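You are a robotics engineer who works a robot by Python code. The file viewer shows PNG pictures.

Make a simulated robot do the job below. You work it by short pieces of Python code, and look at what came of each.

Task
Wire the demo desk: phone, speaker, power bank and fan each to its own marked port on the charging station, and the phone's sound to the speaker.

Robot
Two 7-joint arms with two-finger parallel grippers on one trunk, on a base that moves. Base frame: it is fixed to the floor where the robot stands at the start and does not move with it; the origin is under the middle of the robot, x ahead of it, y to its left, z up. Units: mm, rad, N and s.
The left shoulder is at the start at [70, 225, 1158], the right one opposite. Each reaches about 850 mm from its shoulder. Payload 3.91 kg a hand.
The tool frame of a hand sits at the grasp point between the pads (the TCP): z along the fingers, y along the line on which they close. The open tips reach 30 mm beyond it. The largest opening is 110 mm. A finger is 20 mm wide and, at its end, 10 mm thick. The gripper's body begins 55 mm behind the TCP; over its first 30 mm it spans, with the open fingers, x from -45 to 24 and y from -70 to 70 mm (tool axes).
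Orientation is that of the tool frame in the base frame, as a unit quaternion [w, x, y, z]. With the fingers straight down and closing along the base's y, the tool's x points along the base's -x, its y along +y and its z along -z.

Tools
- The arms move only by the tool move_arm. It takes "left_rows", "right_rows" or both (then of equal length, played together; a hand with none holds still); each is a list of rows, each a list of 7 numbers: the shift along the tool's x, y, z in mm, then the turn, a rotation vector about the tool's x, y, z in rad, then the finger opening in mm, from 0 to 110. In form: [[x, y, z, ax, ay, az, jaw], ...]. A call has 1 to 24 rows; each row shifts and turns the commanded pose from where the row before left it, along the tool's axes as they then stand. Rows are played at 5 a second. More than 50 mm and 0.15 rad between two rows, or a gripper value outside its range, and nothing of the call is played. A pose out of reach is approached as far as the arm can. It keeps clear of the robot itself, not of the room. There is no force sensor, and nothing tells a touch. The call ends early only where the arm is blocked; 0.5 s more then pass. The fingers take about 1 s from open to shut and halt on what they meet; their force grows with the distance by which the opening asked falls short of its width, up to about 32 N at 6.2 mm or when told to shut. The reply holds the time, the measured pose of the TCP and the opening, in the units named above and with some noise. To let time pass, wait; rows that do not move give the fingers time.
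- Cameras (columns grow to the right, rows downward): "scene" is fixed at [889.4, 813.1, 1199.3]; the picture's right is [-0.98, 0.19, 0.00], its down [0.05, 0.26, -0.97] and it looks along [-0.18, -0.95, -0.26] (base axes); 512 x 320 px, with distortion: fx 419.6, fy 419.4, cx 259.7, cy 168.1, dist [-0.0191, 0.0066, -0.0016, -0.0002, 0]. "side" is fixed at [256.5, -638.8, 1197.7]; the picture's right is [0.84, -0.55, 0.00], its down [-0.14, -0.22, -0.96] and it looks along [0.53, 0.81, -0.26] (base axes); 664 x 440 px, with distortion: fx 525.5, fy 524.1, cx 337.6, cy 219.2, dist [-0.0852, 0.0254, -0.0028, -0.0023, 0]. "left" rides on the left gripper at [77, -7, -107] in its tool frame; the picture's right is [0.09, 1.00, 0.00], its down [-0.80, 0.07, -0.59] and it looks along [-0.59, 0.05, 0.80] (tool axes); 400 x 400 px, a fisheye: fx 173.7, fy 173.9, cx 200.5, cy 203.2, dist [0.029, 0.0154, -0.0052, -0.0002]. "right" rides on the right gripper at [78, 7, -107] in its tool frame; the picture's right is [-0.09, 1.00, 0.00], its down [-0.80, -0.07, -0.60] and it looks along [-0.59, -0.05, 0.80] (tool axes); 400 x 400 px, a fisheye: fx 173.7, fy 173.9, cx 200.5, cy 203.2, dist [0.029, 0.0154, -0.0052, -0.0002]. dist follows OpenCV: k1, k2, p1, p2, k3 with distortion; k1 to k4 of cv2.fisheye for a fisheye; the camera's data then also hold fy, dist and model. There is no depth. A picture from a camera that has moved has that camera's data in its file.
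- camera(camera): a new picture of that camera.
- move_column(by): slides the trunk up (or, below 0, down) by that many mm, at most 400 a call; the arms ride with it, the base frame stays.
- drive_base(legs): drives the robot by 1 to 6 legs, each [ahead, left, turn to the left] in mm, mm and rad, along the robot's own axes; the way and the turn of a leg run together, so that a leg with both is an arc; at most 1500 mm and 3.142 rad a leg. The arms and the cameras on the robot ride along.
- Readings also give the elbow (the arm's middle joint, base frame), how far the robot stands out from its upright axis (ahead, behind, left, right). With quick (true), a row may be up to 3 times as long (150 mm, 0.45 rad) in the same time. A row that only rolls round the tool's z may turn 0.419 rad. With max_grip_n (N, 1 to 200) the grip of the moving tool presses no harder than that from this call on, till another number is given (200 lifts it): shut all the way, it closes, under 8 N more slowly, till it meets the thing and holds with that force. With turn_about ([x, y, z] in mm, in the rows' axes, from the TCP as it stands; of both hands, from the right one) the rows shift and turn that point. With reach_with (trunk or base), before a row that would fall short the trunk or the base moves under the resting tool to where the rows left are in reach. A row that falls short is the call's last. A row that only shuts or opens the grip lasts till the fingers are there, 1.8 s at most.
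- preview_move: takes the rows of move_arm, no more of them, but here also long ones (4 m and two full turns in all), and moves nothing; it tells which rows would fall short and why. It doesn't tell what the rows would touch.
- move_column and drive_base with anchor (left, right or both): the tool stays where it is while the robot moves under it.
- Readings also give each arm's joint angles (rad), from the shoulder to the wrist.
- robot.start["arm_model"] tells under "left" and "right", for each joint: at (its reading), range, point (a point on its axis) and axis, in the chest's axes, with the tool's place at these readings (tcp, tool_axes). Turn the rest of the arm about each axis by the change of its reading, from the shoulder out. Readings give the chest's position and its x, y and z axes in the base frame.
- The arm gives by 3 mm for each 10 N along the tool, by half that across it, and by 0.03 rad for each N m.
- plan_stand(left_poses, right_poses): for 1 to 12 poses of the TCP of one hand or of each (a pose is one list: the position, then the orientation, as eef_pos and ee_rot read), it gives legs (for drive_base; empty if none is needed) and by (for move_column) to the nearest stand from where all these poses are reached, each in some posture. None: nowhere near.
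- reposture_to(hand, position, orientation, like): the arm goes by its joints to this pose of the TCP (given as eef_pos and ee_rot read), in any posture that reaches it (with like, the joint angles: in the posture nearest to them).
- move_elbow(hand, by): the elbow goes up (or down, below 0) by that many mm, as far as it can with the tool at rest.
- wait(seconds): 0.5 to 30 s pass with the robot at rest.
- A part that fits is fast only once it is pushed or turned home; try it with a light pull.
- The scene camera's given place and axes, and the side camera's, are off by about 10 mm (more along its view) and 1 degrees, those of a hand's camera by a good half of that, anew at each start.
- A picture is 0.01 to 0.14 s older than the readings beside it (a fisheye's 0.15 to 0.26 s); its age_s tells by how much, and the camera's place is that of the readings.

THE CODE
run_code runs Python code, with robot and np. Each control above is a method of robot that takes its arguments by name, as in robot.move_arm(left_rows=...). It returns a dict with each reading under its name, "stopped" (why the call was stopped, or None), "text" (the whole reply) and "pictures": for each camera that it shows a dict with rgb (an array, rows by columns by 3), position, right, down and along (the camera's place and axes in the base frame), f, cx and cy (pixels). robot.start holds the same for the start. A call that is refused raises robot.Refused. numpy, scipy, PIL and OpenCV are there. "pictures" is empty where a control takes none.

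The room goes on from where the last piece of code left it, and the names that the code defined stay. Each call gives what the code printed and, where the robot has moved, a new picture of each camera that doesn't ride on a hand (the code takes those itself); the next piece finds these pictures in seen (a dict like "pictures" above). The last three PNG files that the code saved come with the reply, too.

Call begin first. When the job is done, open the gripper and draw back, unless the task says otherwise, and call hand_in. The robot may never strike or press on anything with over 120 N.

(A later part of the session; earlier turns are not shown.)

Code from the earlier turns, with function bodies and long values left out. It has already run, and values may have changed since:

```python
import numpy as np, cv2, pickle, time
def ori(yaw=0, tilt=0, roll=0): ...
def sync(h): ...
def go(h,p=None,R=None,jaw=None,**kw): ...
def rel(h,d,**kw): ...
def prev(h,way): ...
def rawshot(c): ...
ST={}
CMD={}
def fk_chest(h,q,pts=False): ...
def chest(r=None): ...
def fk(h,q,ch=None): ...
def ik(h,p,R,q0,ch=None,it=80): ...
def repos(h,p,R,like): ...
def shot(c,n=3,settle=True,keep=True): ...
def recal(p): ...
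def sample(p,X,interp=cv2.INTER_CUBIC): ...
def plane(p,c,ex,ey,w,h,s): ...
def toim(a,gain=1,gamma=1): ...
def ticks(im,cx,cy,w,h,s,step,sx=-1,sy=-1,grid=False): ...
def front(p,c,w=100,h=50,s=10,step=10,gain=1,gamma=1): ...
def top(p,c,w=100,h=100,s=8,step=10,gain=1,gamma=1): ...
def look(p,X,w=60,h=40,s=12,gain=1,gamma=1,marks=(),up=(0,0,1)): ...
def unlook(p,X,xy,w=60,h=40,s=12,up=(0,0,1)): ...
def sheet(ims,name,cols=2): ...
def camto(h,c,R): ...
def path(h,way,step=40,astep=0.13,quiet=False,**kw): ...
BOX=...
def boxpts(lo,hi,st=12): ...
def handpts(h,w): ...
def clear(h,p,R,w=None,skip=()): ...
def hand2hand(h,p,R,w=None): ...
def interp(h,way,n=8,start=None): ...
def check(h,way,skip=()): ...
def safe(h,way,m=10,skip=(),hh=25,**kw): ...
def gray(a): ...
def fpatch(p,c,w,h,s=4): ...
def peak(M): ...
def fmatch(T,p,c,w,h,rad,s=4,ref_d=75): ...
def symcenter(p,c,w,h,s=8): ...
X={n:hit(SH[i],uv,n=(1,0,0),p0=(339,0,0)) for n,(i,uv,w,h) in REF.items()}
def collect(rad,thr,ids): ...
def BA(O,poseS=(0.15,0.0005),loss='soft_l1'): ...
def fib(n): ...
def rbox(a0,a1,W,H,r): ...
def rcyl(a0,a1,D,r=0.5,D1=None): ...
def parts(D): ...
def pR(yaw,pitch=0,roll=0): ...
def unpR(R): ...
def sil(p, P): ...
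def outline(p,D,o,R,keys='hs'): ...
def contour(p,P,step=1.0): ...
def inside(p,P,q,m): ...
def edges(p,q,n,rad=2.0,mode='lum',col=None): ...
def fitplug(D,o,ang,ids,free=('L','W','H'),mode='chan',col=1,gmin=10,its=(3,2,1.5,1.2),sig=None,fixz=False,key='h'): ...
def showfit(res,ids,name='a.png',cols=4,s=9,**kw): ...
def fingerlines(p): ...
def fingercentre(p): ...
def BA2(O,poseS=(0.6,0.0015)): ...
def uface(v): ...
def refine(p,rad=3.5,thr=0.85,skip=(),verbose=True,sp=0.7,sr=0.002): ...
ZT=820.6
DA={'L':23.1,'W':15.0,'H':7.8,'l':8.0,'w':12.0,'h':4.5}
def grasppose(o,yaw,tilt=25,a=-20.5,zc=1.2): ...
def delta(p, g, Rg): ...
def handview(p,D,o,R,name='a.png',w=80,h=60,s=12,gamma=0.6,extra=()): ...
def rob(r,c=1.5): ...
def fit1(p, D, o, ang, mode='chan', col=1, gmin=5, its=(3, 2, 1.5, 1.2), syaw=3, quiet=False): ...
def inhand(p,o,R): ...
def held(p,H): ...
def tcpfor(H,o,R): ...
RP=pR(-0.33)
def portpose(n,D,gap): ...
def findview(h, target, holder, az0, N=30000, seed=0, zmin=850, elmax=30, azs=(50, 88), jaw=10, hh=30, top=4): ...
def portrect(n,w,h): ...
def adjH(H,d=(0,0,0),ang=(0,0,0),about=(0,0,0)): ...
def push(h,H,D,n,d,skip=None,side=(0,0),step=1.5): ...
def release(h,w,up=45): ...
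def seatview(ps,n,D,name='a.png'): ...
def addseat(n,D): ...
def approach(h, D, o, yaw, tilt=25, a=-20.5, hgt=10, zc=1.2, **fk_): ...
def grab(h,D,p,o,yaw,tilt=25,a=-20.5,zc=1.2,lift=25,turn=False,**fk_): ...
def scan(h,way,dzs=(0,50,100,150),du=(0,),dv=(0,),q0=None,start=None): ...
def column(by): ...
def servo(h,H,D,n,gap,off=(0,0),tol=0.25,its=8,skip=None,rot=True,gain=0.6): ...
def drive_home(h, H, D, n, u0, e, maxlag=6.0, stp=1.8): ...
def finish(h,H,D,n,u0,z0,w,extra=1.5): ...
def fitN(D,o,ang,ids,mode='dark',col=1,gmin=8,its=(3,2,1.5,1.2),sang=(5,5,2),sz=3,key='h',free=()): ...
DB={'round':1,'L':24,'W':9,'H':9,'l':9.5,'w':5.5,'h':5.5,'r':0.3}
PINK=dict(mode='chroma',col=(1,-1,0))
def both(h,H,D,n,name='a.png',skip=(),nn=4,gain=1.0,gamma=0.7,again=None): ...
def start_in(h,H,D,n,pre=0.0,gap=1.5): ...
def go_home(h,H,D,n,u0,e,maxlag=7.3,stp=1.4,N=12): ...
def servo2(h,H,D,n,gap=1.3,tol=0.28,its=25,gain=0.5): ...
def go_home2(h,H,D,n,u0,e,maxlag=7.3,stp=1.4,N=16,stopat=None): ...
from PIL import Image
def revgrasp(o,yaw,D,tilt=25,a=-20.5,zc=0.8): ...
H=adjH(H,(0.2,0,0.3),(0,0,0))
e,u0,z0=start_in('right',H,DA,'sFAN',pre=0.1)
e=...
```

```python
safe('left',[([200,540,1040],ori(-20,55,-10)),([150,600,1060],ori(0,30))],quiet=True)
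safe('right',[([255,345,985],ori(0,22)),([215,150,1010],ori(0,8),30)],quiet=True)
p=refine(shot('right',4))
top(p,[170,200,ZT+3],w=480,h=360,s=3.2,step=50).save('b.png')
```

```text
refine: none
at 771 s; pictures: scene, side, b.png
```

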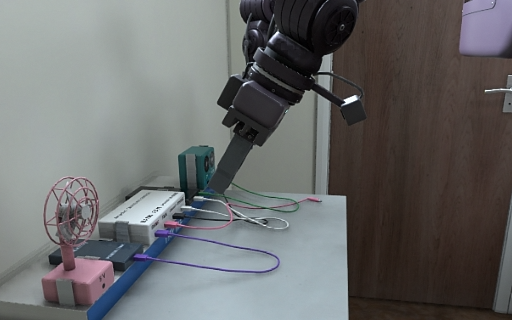

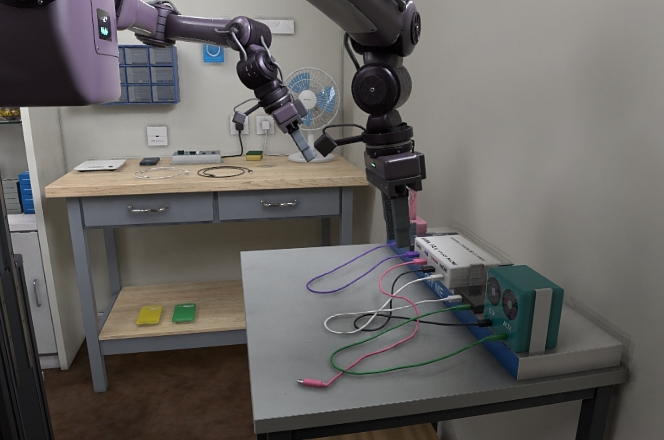

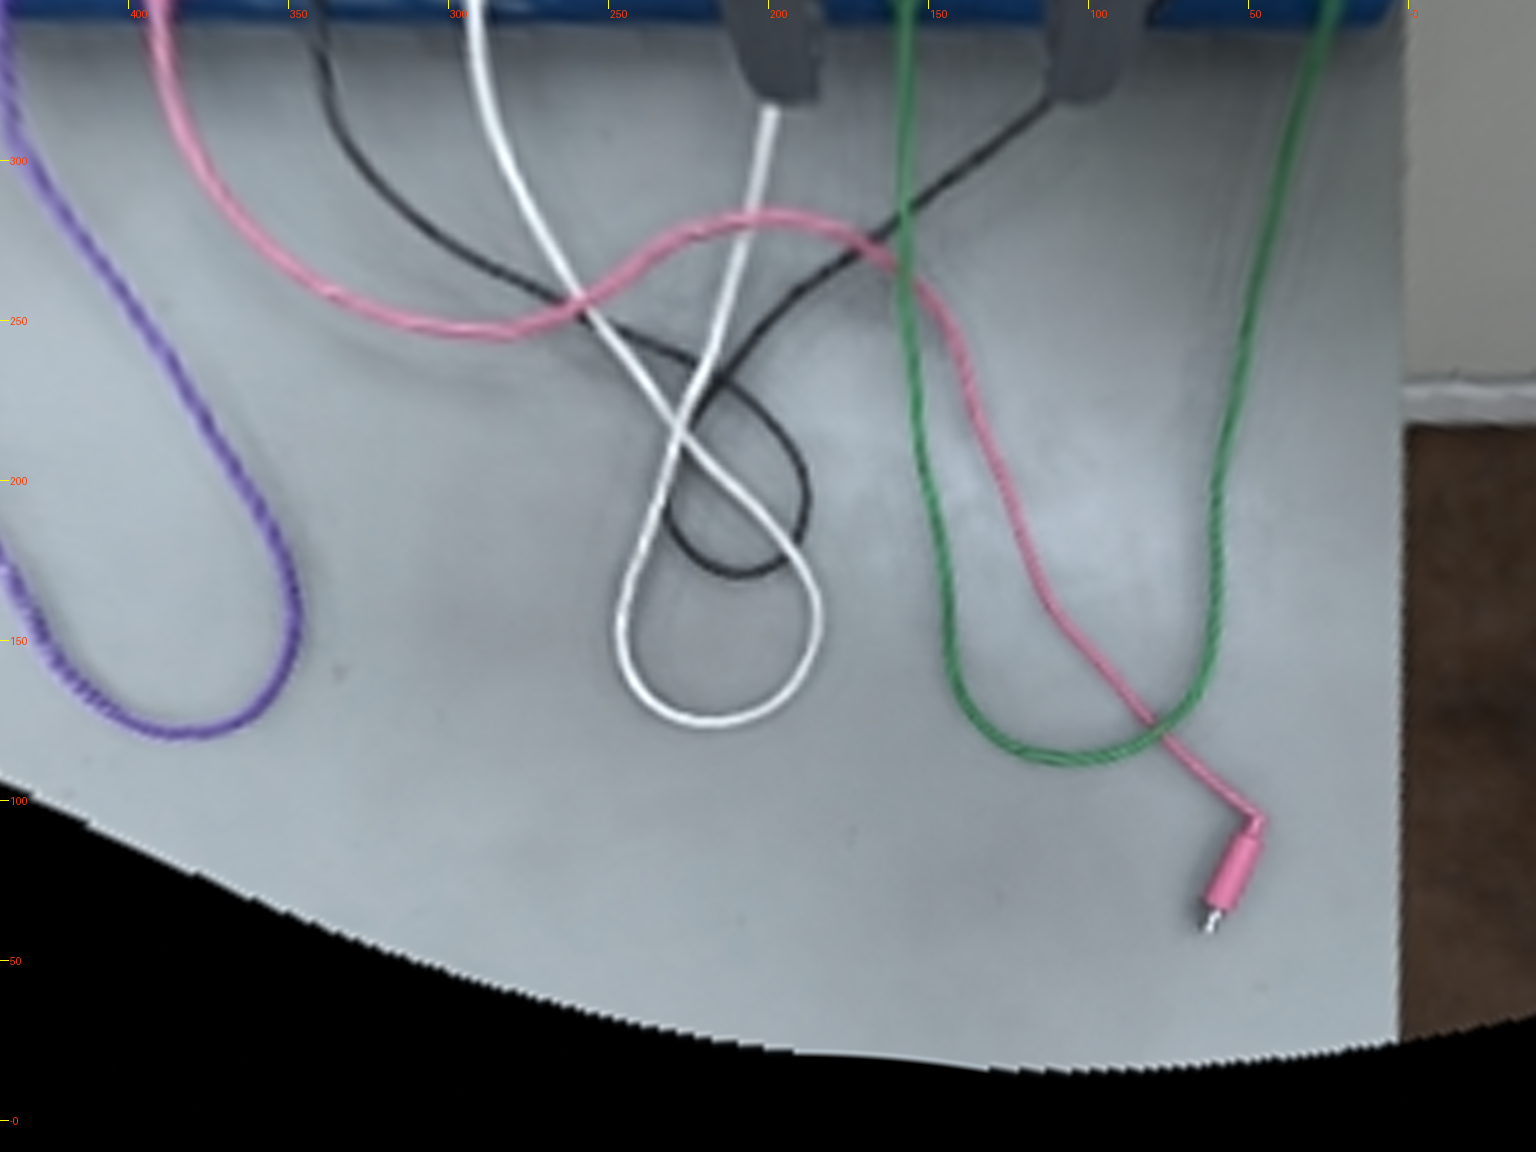

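```python
o,R=fit1(p,DB,np.array([67.5,59.5,ZT+DB['H']/2-0.6]),(156,0,0),**PINK); yaw=unpR(R)[0]; print(o,yaw); oB,yB=o.copy(),yaw
print(ST['r']['text'].split('trunk travel')[1][:40])
g,Rg=grasppose(o,yaw,20,-22.5,0.3); print(g)
way=[([160,90,980],ori(60,15)),([120,60,940],ori(120,20)),(g+[0,0,40],Rg),(g,Rg),([65,90,866],ori(120,20)),([60,200,866],ori(90,20)),([65,330,866],ori(70,20)),([75,430,853],ori(30,20))]
scan('right',way,dzs=(0,40,80))
g2,Rg2=revgrasp(o,yaw,DB,20,-21,0.3)
way=[([120,60,950],ori(-10,15)),(g2+[0,0,40],Rg2),(g2,Rg2),([45,110,866],ori(-60,20)),([45,200,866],ori(-85,20)),([86,310,853],ori(-107,20))]
scan('right',way,dzs=(0,40,80))
```

```text
fit1 [ 66.59  59.96 154.61  -0.08] n 54 med 0.05
[ 66.59  59.96 824.55] 154.61463645827038
 left (down, up): [-848.0, 92.0]
robot x
[ 87.69  49.95 852.51]
right du 0 dv 0 dz 0 err 0.0 margins [0.44 0.37 0.33 0.35 0.46 0.57 0.56 0.49] min 0.33 elbow z 1098
right du 0 dv 0 dz 40 err 0.0 margins [0.49 0.4  0.35 0.38 0.5  0.61 0.64 0.47] min 0.35 elbow z 1129
right du 0 dv 0 dz 80 err 0.0 margins [0.55 0.44 0.38 0.4  0.53 0.66 0.74 0.43] min 0.38 elbow z 1162
right du 0 dv 0 dz 0 err 0.0 margins [0.35 0.42 0.62 0.44 0.2  0.16] min 0.15 elbow z 1069
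right du 0 dv 0 dz 40 err 0.0 margins [0.43 0.63 0.73 0.54 0.31 0.26] min 0.26 elbow z 1105
right du 0 dv 0 dz 80 err 0.0 margins [0.53 0.74 0.86 0.64 0.43 0.19] min 0.19 elbow z 1141
at 771 s; pictures: none, as the robot has not moved
```

```python
column(50)
way=[([160,90,990],ori(60,15)),([120,60,940],ori(120,20)),(g+[0,0,40],Rg),(g,Rg),([65,90,866],ori(120,20)),([60,200,866],ori(90,20)),([65,330,866],ori(70,20)),([75,430,853],ori(30,20))]
print(prev('right',way))
safe('right',[([160,90,990],ori(60,15),21),([120,60,940],ori(120,20)),(g+[0,0,40],Rg)],quiet=True)
p,o,yaw=approach('right',DB,oB,yB,20,-21.5,zc=0.3,**PINK); print(o,yaw)
```

```text
None
left t 771.8 pos [ 150.46  598.45 1109.  ] ori [-0.14 30.07  0.22] w 9.3 | err [ 0.46 -1.55 -1.  ] [ 0.22 -0.07 -0.14] q [ 1.28  1.37 -1.48  2.19 -1.03 -0.53  2.23]
right t 771.8 pos [ 215.88  150.65 1057.5 ] ori [ 0.02  7.87 -0.22] w 30.6 | err [ 0.88  0.65 -2.5 ] [-0.22  0.13  0.02] q [ 1.53  0.61 -1.77  1.58 -1.26 -0.16  2.53]
every row is in reach
refine: none
fit1 [ 63.77  63.31 154.07  -0.09] n 65 med 0.07
refine: none
fit1 [ 65.85  62.77 154.3   -0.02] n 71 med 0.09
tcp [ 84.98  53.56 861.46] [154.17  19.71  -0.08] want [ 85.96  52.99 852.51]
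[ 65.85  62.77 824.55] 154.29812838748276
at 779 s; pictures: scene, side, a.png
```

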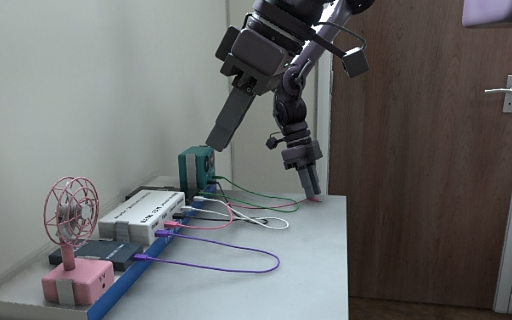

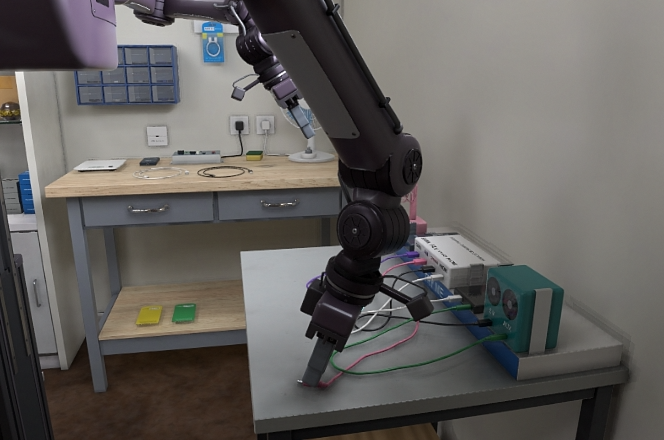

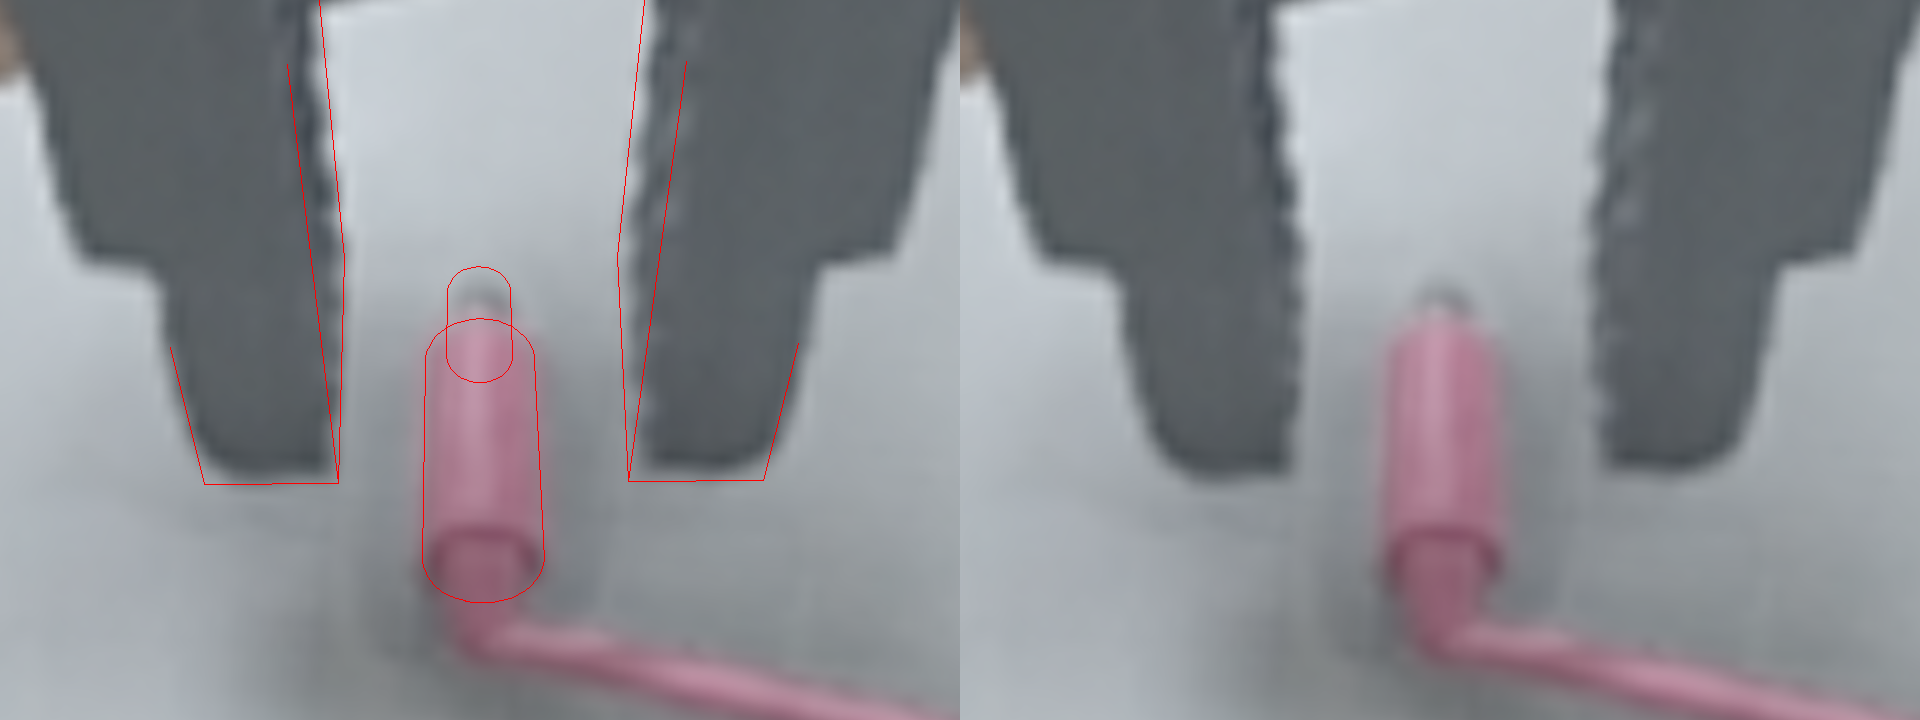

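```python
H=grab('right',DB,p,o,yaw,20,-21.5,0.3,13,**PINK); print(H)
z=CMD['right'][0][2]; pz=shot('right',1); print(z,pz['tcp'][0])
safe('right',[([70,75,z],ori(130,20)),([55,130,z],ori(105,20)),([50,220,z],ori(90,20)),([52,340,z],ori(85,20))],m=5,quiet=True,step=18,astep=0.1)
```

```text
refine: none
fit1 [ 64.63  62.82 154.33   0.06] n 71 med 0.07
tcp [ 85.24  53.27 853.65] [154.16  19.71   0.01] inhand [-11.57   0.38  35.05]
w 8.2
w 8.2
(array([-11.57,   0.  ,  35.05]), array([[-0.94,  0.  , -0.34],
       [ 0.  ,  1.  ,  0.  ],
       [ 0.34,  0.  , -0.94]]))
869.3930643387066 [ 87.07  52.11 866.11]
at 790 s; pictures: scene, side, a.png
```

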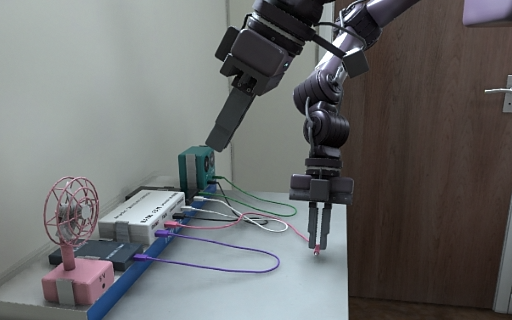

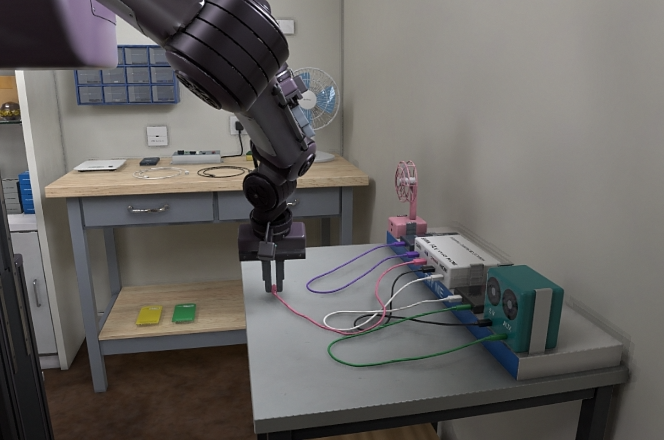

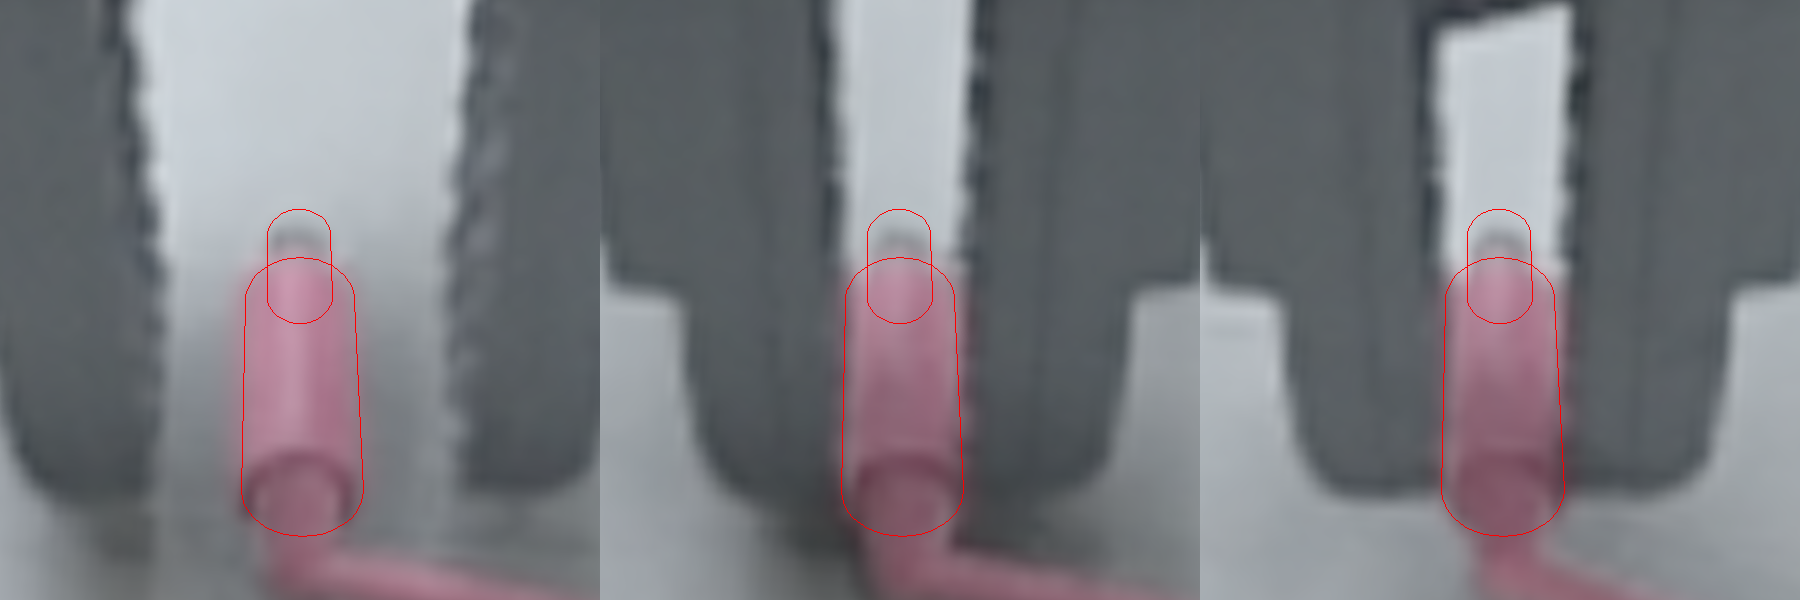

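```python
s1=shot('side',4,settle=False); s2=shot('scene',4,settle=False); l=shot('left',4,settle=False)
a=toim(s1['rgb'][265:375,270:470],gain=1.2).resize((1600,880),Image.BICUBIC); a.save('a.png')
top(l,[190,250,ZT+5],w=320,h=280,s=4,step=50).save('b.png')
```

```text
at 790 s; pictures: a.png, b.png
```

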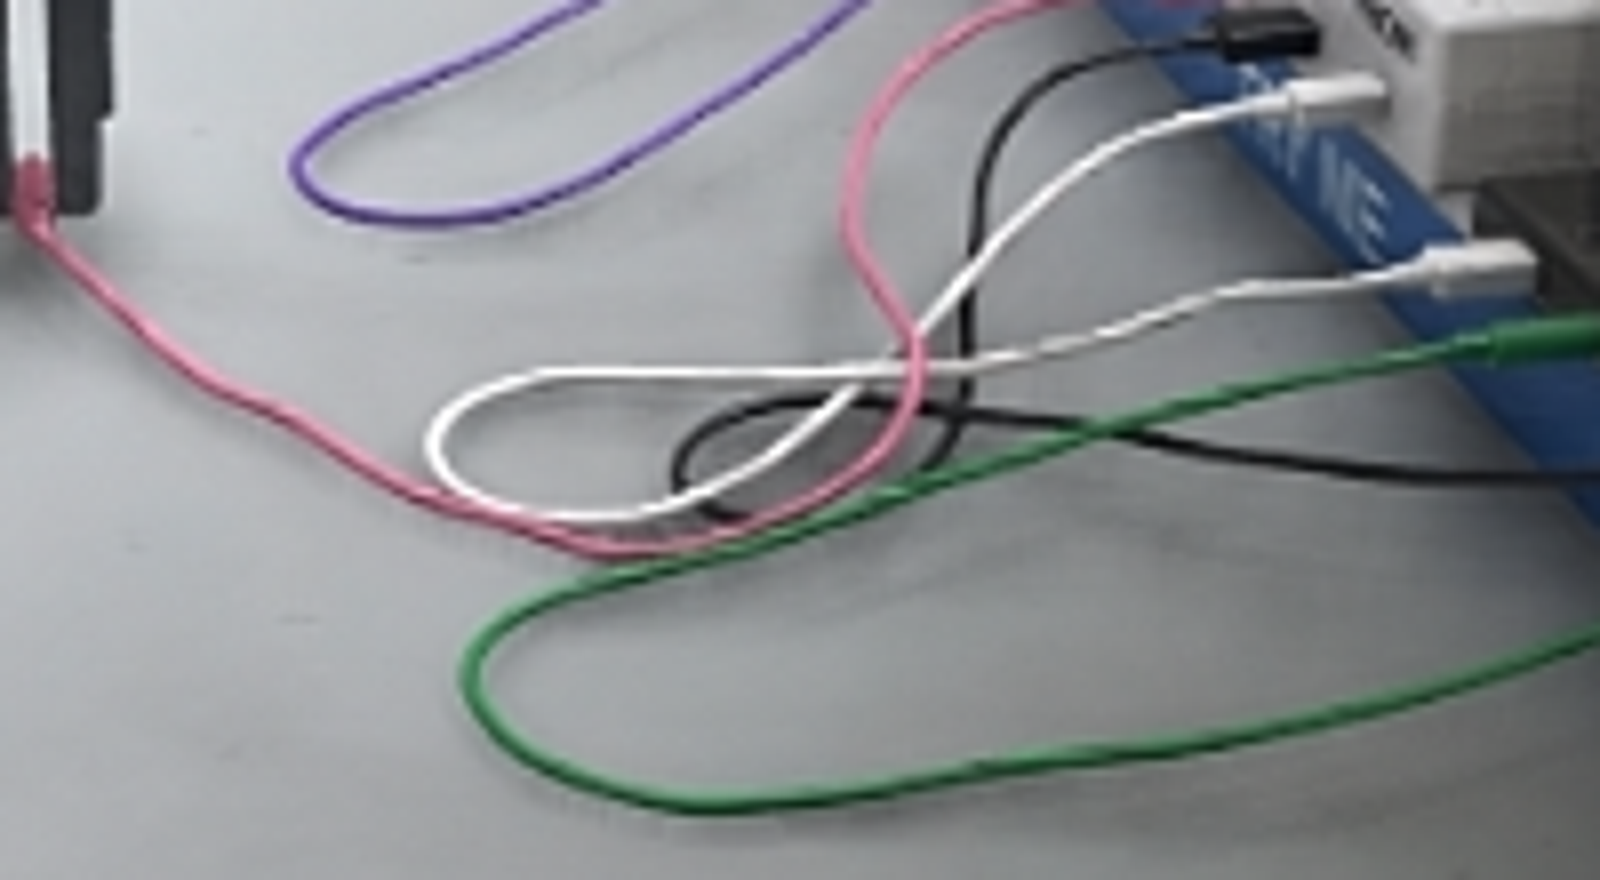

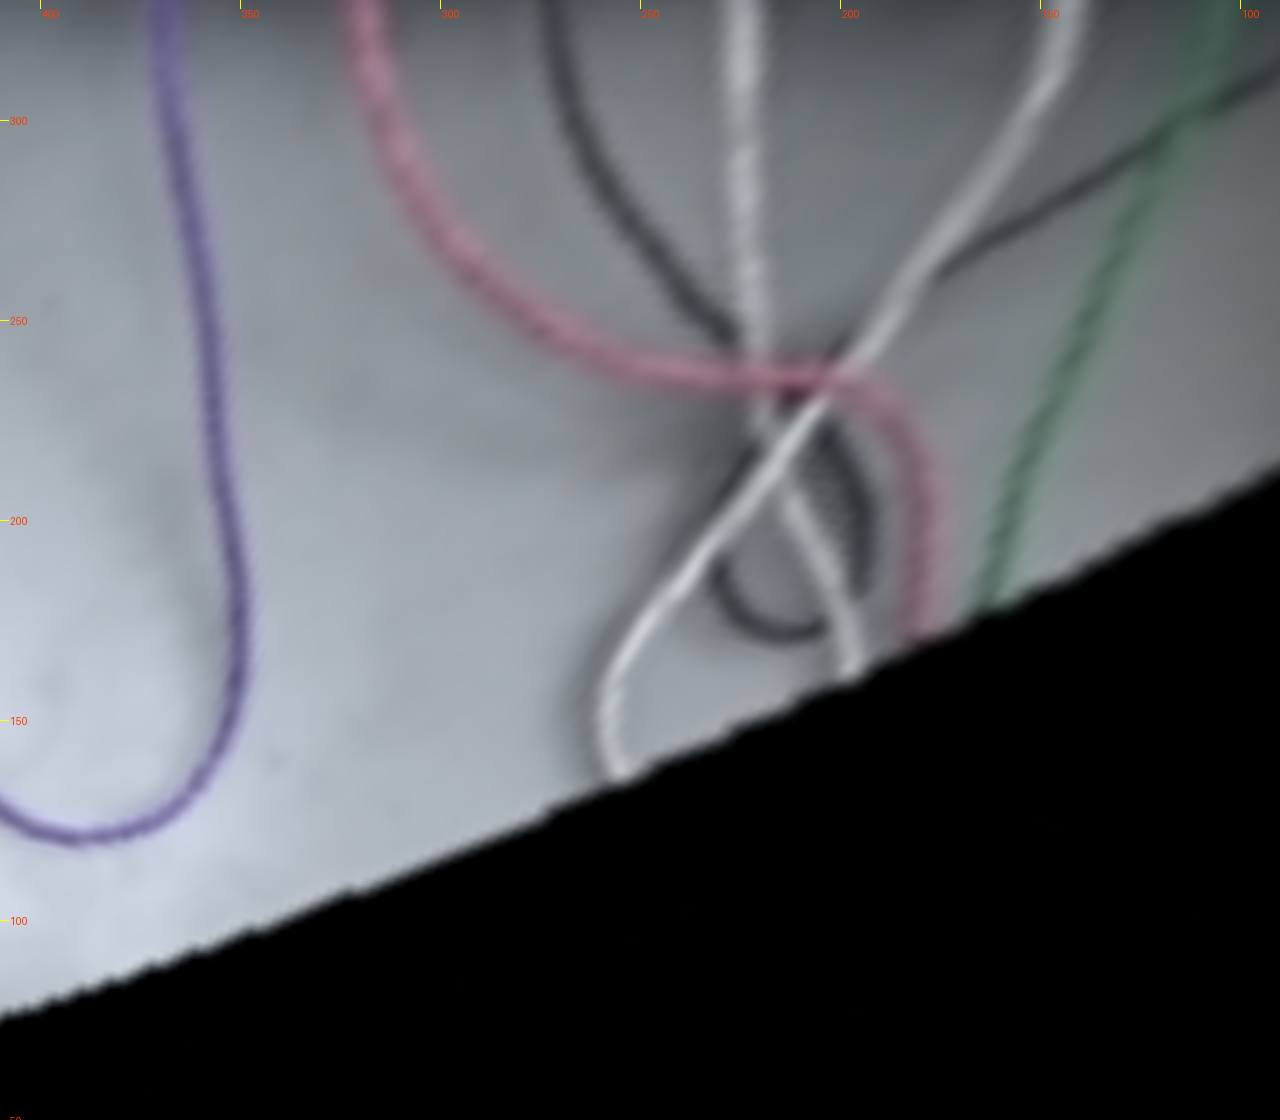

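```python
safe('left',[([150,700,1120],ori(0,30))],quiet=True)
way=[([75,310,950],ori(85,20)),([110,320,1000],ori(80,20)),([115,430,1000],ori(65,20)),([85,460,930],ori(50,20)),([78,462,868],ori(45,20))]
scan('right',way,dzs=(0,)); print(prev('right',way))
safe('right',way,m=5,quiet=True,step=20,astep=0.1)
p4=shot('right'); o4,R4=held(p4,H); print(o4,unpR(R4),p4['tcp'][0])
sheet([look(p4,o4,w=50,h=50,s=12,gamma=0.6,marks=outline(p4,DB,o4,R4))],'a.png',1)
```

```text
right du 0 dv 0 dz 0 err 0.0 margins [0.5  0.48 0.44 0.43 0.4 ] min 0.4 elbow z 1156
every row is in reach
[ 94.41 481.12 834.35] [45.03  0.21 -0.05] [ 78.27 464.99 863.36]
at 796 s; pictures: scene, side, a.png
```

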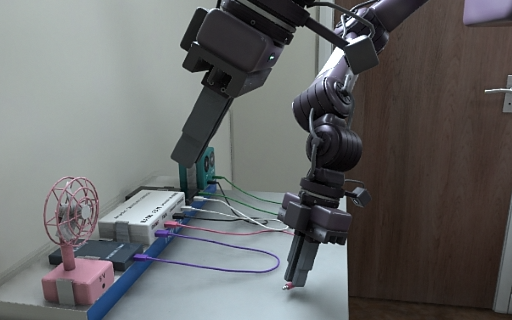

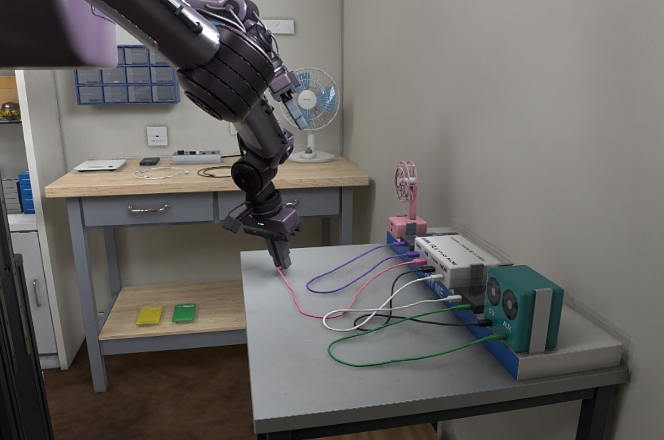

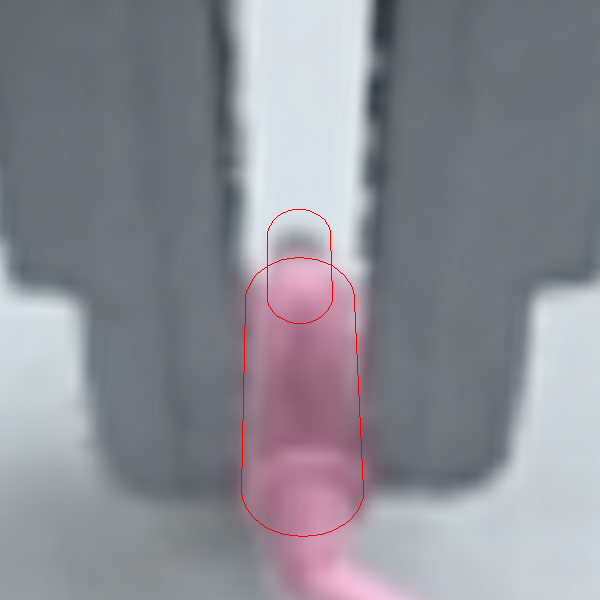

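```python
dz=o4[2]-824.6
rel('right',[0,0,-(dz-2)],step=4,quiet=True); q=shot('right',1); dz=held(q,H)[0][2]-824.6; print(dz)
rel('right',[0,0,-(dz-0.3)],step=2,quiet=True); q=shot('right',1); oL,RL=held(q,H); print(oL)
go('right',jaw=22,quiet=True)
rel('right',[0,0,45],step=10,quiet=True)
p=shot('right')
top(p,[90,470,ZT+4],w=160,h=120,s=8,step=20).save('b.png')
```

```text
4.171580648721033
[ 96.21 479.82 826.14]
at 801 s; pictures: scene, side, b.png
```

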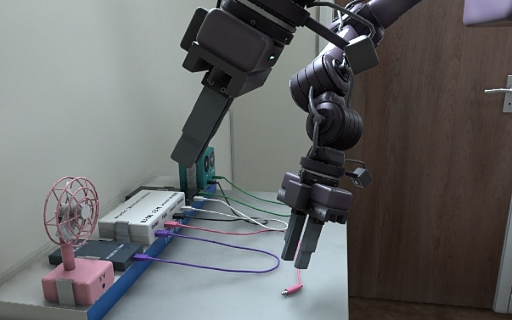

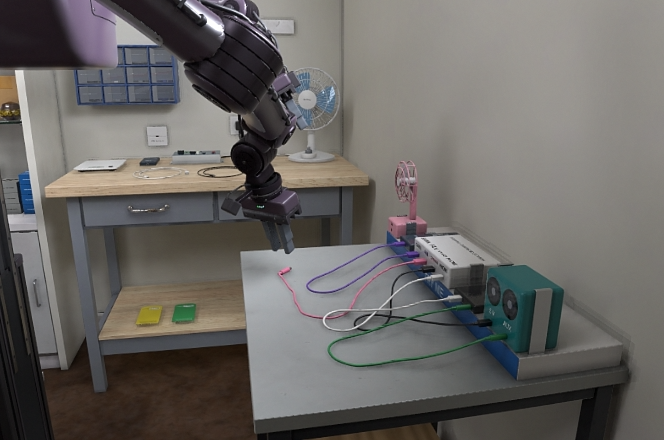

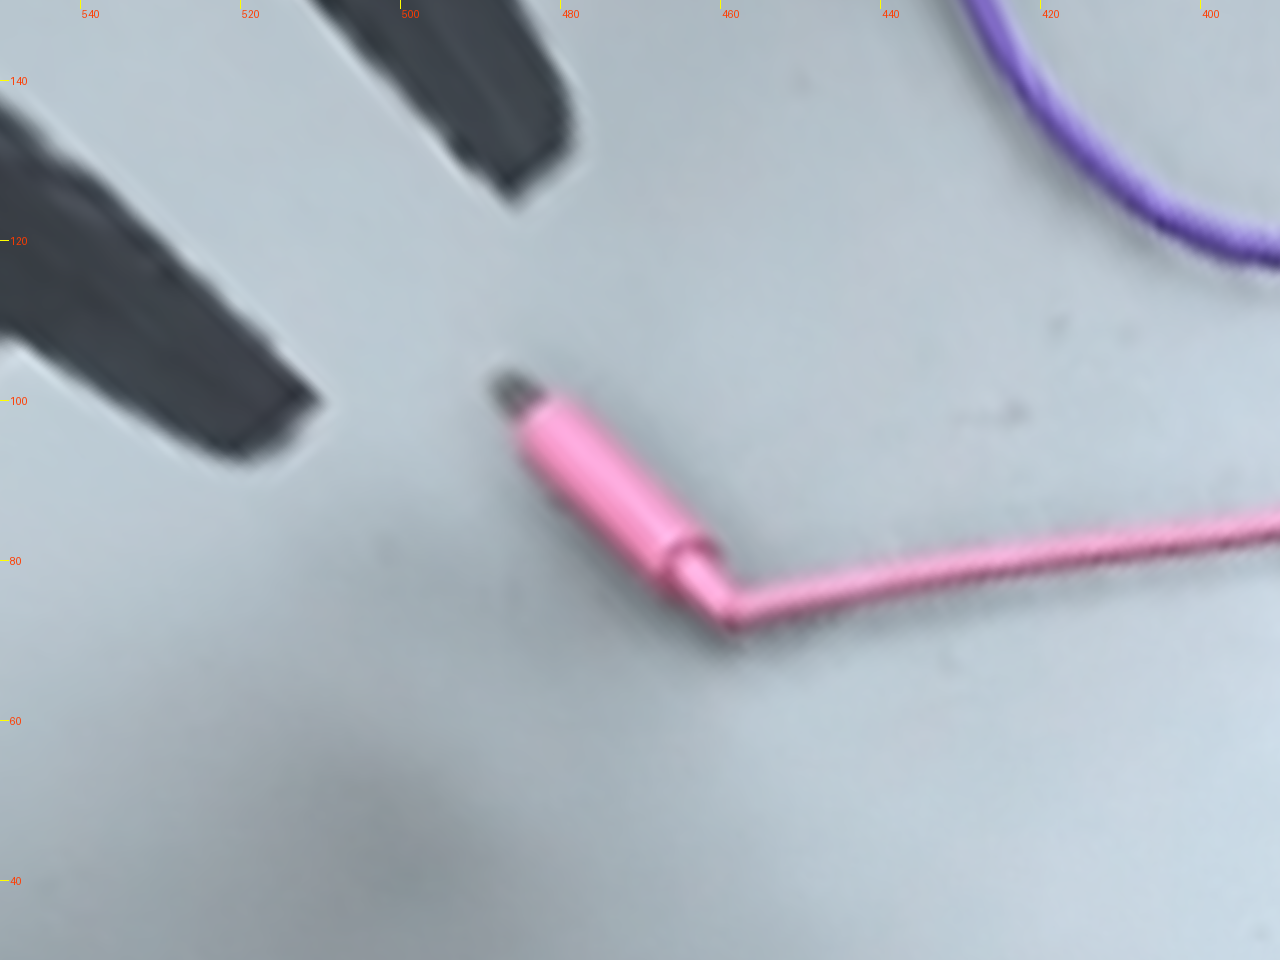

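```python
safe('right',[([110,400,980],ori(30,20)),([170,250,1030],ori(10,25))],quiet=True)
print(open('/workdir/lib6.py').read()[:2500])
for t in(20,25,30):
    gg,RR=grasppose(np.array([0,0,ZT+4.55]),0,t,-22,0.6); Ht=((np.array([0,0,ZT+4.55])-gg)@RR,RR.T)
    tp,tR=tcpfor(Ht,X['fanB'],RP); print(t,tp,clear('left',tp,tR,9) if True else '')
```

```text
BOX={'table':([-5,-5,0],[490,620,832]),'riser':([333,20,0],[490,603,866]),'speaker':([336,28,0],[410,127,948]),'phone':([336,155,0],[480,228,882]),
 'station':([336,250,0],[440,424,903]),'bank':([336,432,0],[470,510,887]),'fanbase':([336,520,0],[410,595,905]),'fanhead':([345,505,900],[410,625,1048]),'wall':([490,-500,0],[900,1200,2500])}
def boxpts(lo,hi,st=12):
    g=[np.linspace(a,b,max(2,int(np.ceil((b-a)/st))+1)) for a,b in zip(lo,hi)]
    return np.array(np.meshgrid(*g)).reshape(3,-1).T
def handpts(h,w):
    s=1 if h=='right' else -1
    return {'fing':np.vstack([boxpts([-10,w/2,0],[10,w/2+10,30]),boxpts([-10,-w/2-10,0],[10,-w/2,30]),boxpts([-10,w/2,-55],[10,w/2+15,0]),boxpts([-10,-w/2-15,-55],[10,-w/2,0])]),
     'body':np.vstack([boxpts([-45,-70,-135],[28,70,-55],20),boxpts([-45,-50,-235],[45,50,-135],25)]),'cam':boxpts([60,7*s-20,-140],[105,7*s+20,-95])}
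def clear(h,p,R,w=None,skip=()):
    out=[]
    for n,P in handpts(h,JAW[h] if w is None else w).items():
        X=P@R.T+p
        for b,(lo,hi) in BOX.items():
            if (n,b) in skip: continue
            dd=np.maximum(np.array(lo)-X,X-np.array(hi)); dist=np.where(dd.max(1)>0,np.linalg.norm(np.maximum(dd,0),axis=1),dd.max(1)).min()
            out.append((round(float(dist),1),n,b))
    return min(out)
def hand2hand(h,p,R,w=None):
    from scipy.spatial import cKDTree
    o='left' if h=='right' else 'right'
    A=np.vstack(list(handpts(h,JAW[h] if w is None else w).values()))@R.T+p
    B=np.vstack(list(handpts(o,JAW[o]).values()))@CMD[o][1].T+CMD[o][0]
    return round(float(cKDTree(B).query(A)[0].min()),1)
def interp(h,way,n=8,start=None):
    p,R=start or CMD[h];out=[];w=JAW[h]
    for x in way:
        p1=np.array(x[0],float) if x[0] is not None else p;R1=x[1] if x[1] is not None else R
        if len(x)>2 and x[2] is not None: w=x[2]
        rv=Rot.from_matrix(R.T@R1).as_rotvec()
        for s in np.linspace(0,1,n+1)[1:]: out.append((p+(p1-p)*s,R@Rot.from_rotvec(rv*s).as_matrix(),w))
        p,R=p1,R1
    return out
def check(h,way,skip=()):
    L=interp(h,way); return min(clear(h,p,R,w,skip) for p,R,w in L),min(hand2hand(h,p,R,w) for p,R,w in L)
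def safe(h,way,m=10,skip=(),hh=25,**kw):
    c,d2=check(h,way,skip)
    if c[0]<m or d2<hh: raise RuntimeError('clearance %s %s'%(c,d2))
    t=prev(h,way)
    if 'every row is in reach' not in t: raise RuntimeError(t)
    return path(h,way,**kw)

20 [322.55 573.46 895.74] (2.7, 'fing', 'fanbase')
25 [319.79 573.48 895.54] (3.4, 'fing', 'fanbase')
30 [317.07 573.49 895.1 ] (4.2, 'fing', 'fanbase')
at 803 s; pictures: scene, side
```

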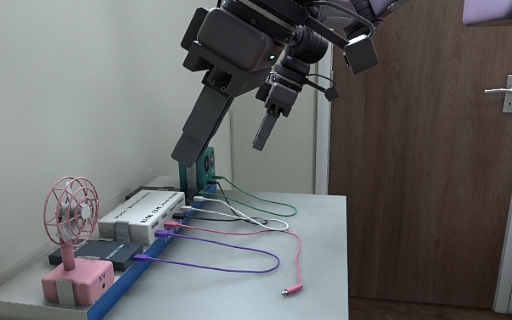

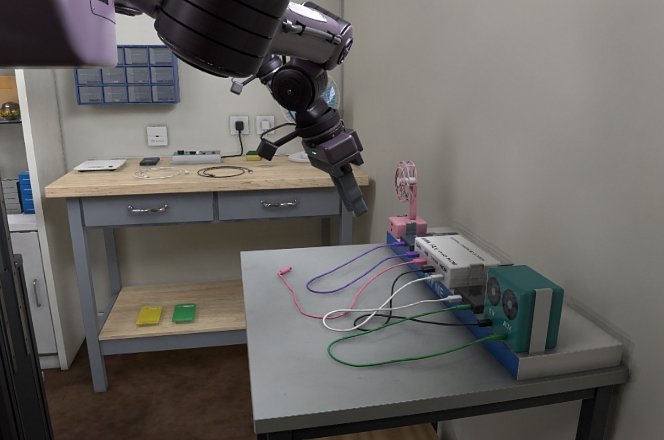

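```python
sk=[('fing',b) for b in BOX]
for t in(20,25,30):
    gg,RR=grasppose(np.array([0,0,ZT+4.55]),0,t,-22,0.6); Ht=((np.array([0,0,ZT+4.55])-gg)@RR,RR.T)
    tp,tR=tcpfor(Ht,X['fanB'],RP); print(t,clear('left',tp,tR,9,skip=sk))
r=refine(shot('right',4)); l=refine(shot('left',4,settle=False))
ims=[]
for q in(r,l):
    mk=[]
    for u_ in(350,):
        mk.append(np.array([[u_,520,900],[u_,635,900],[u_,635,1048],[u_,520,1048],[u_,520,900]],float))
    th=np.linspace(0,2*np.pi,60)
    ims.append(look(q,[370,575,950],w=220,h=220,s=4,gamma=0.8,marks=mk))
sheet(ims,'a.png')
```

```text
20 (3.7, 'body', 'fanhead')
25 (12.4, 'body', 'fanhead')
30 (21.2, 'body', 'fanhead')
refine: none
refine: none
at 804 s; pictures: scene, side, a.png
```

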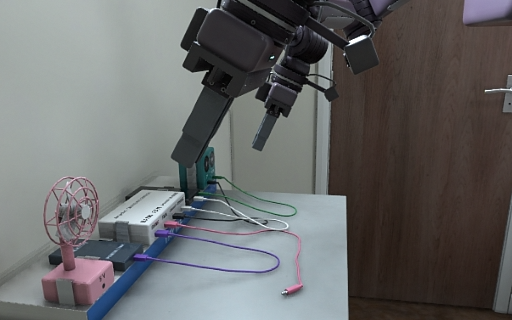

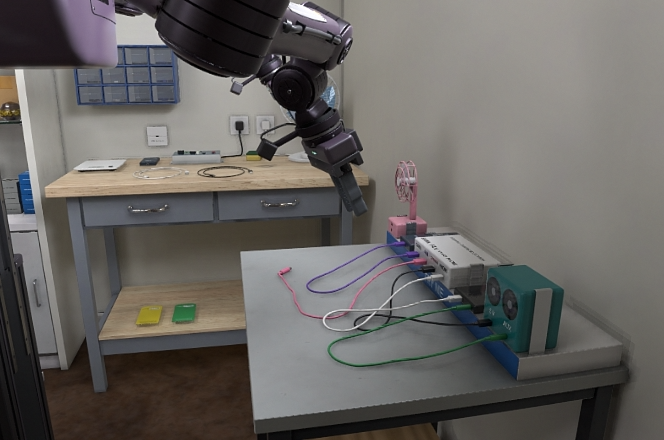

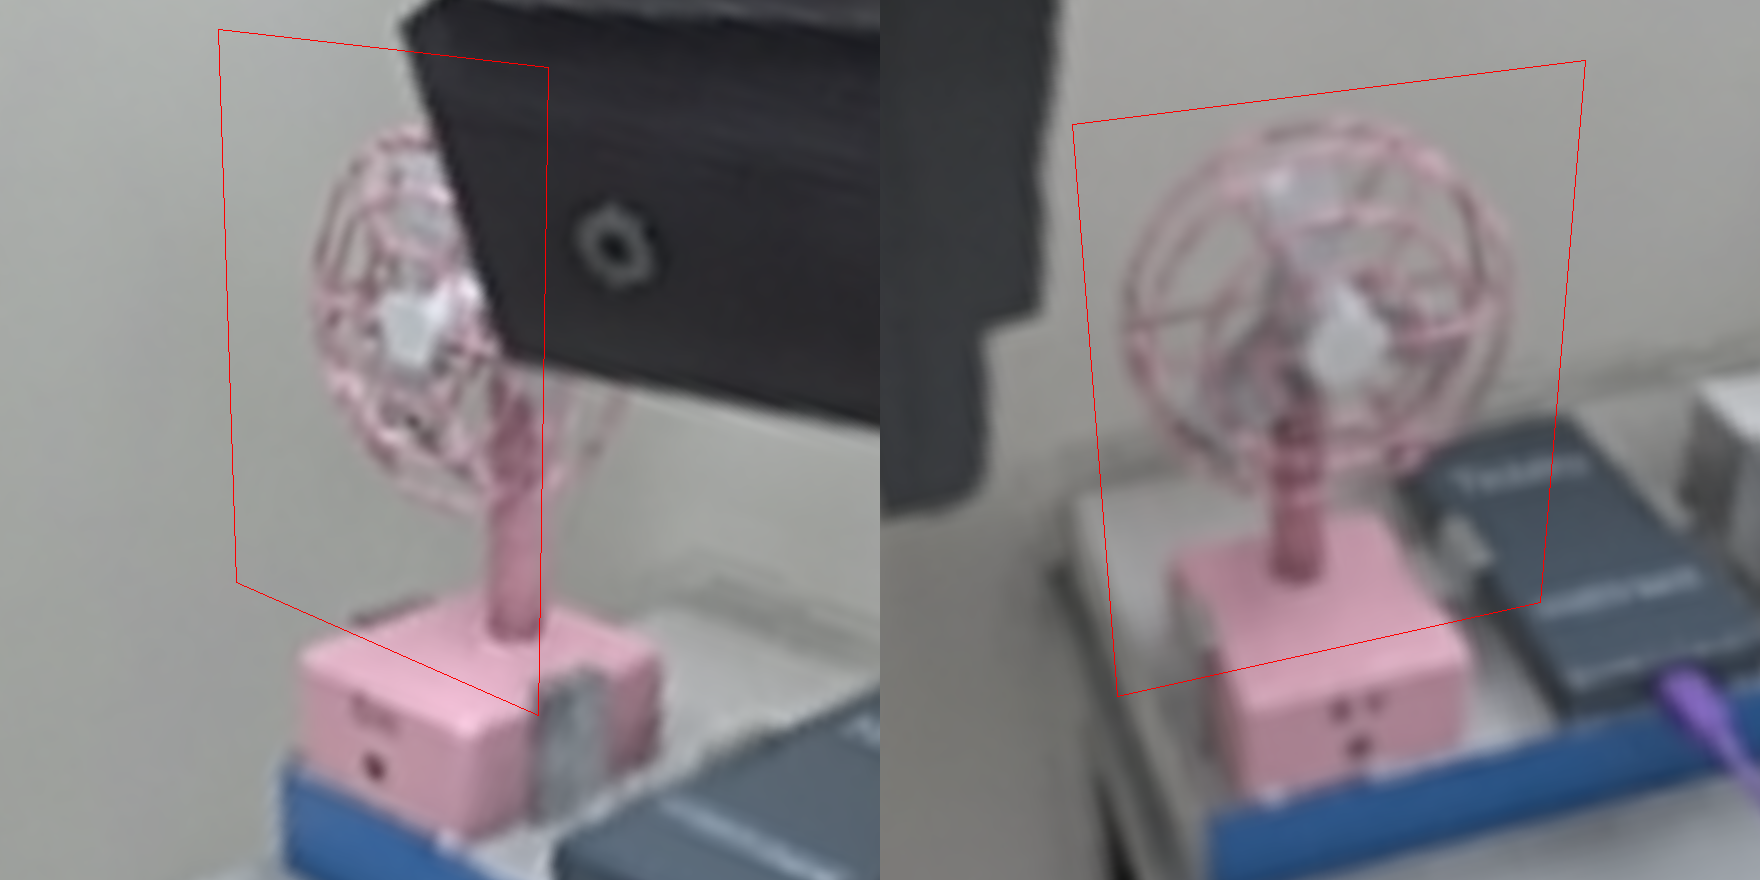

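```python
oB=np.array([96.2,480,824.6]); yB=45
g,Rg=grasppose(oB,yB,25,-22,0.5)
way=[([150,600,1020],ori(15,25),21),([100,490,930],ori(40,25)),(g+[0,0,40],Rg)]
scan('left',way+[(g,Rg)],dzs=(0,)); print(prev('left',way+[(g,Rg)]))
safe('left',way,quiet=True)
p,o,yaw=approach('left',DB,oB,yB,25,-22,zc=0.5,**PINK); print(o,yaw)
```

```text
left du 0 dv 0 dz 0 err 0.0 margins [0.42 0.54 0.54 0.64] min 0.15 elbow z 1136
every row is in reach
refine: none
fit1 [ 96.51 479.41  44.34  -0.08] n 65 med 0.08
refine: none
fit1 [ 98.41 478.56  44.47   0.02] n 68 med 0.08
tcp [ 79.54 460.32 862.78] [44.44 25.21  0.14] want [ 80.09 460.66 852.52]
[ 98.41 478.56 824.6 ] 44.47488370428878
at 809 s; pictures: scene, side, a.png
```

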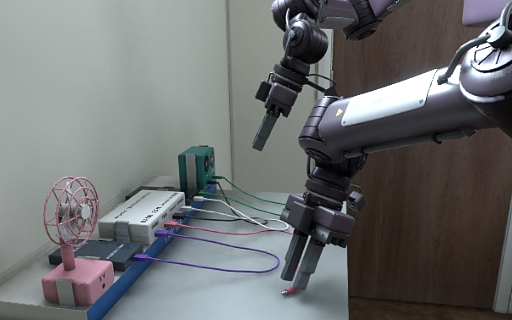

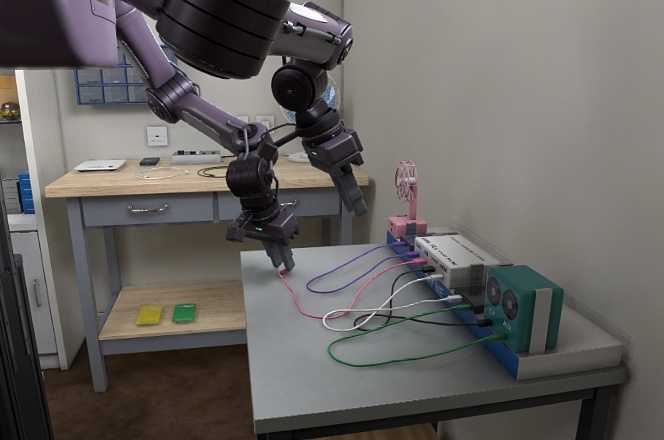

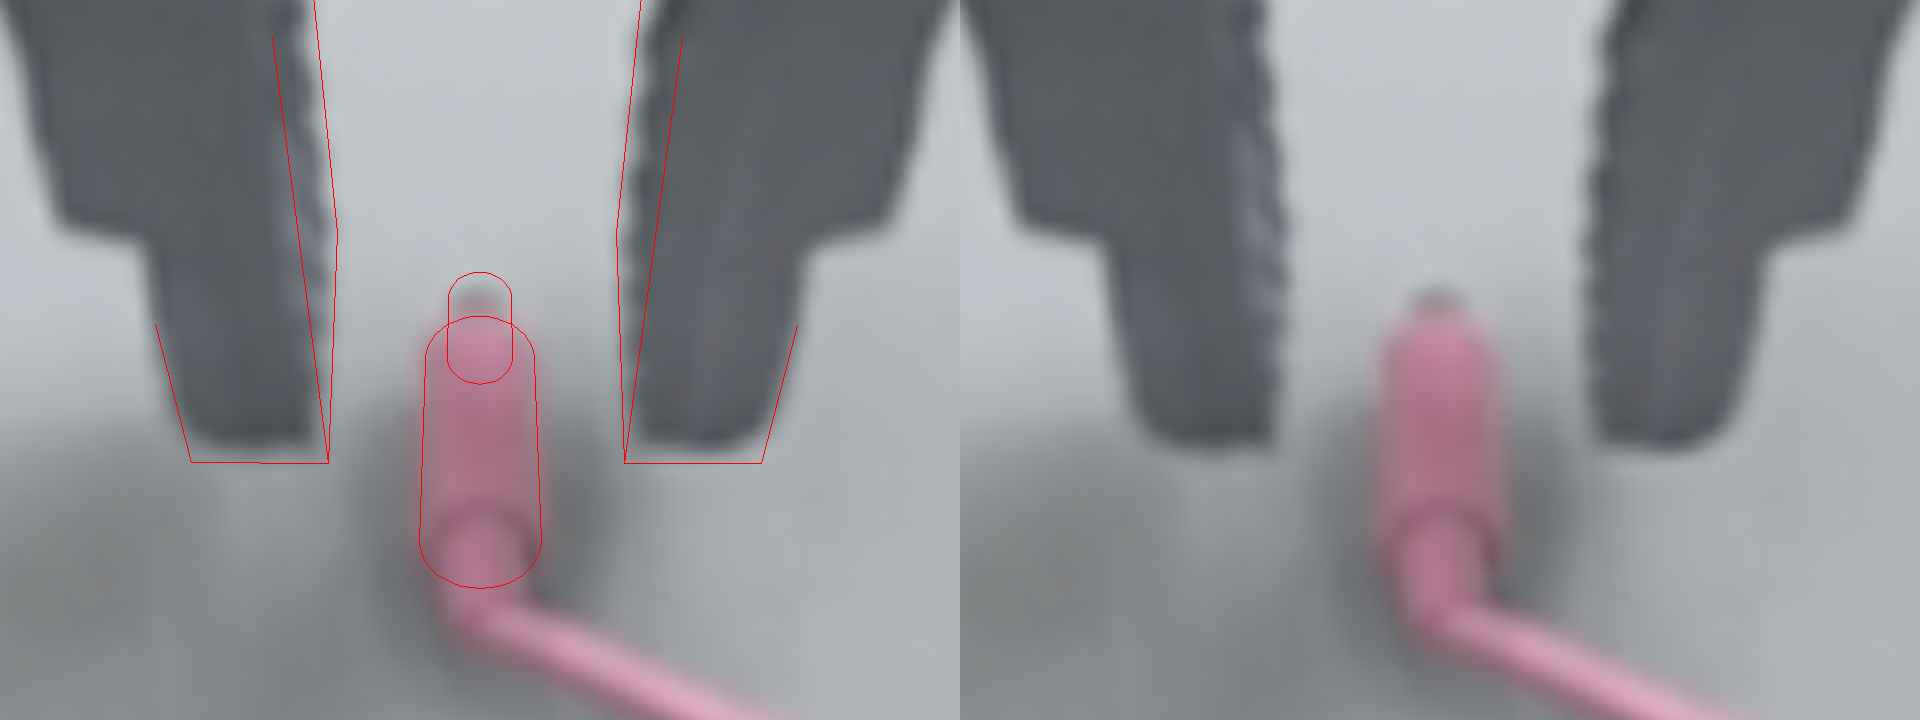

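```python
H=grab('left',DB,p,o,yaw,25,-21.5,0.3,25,**PINK); print(H)
```

```text
refine: none
fit1 [ 98.01 479.49  44.55   0.05] n 69 med 0.12
tcp [ 81.45 461.77 852.27] [44.43 25.16  0.01] inhand [-10.16   1.05  35.35]
w 8.2
w 8.2
(array([-10.16,   0.  ,  35.35]), array([[-0.91,  0.  , -0.43],
       [ 0.  ,  1.  ,  0.  ],
       [ 0.43,  0.  , -0.91]]))
at 814 s; pictures: scene, side, a.png
```

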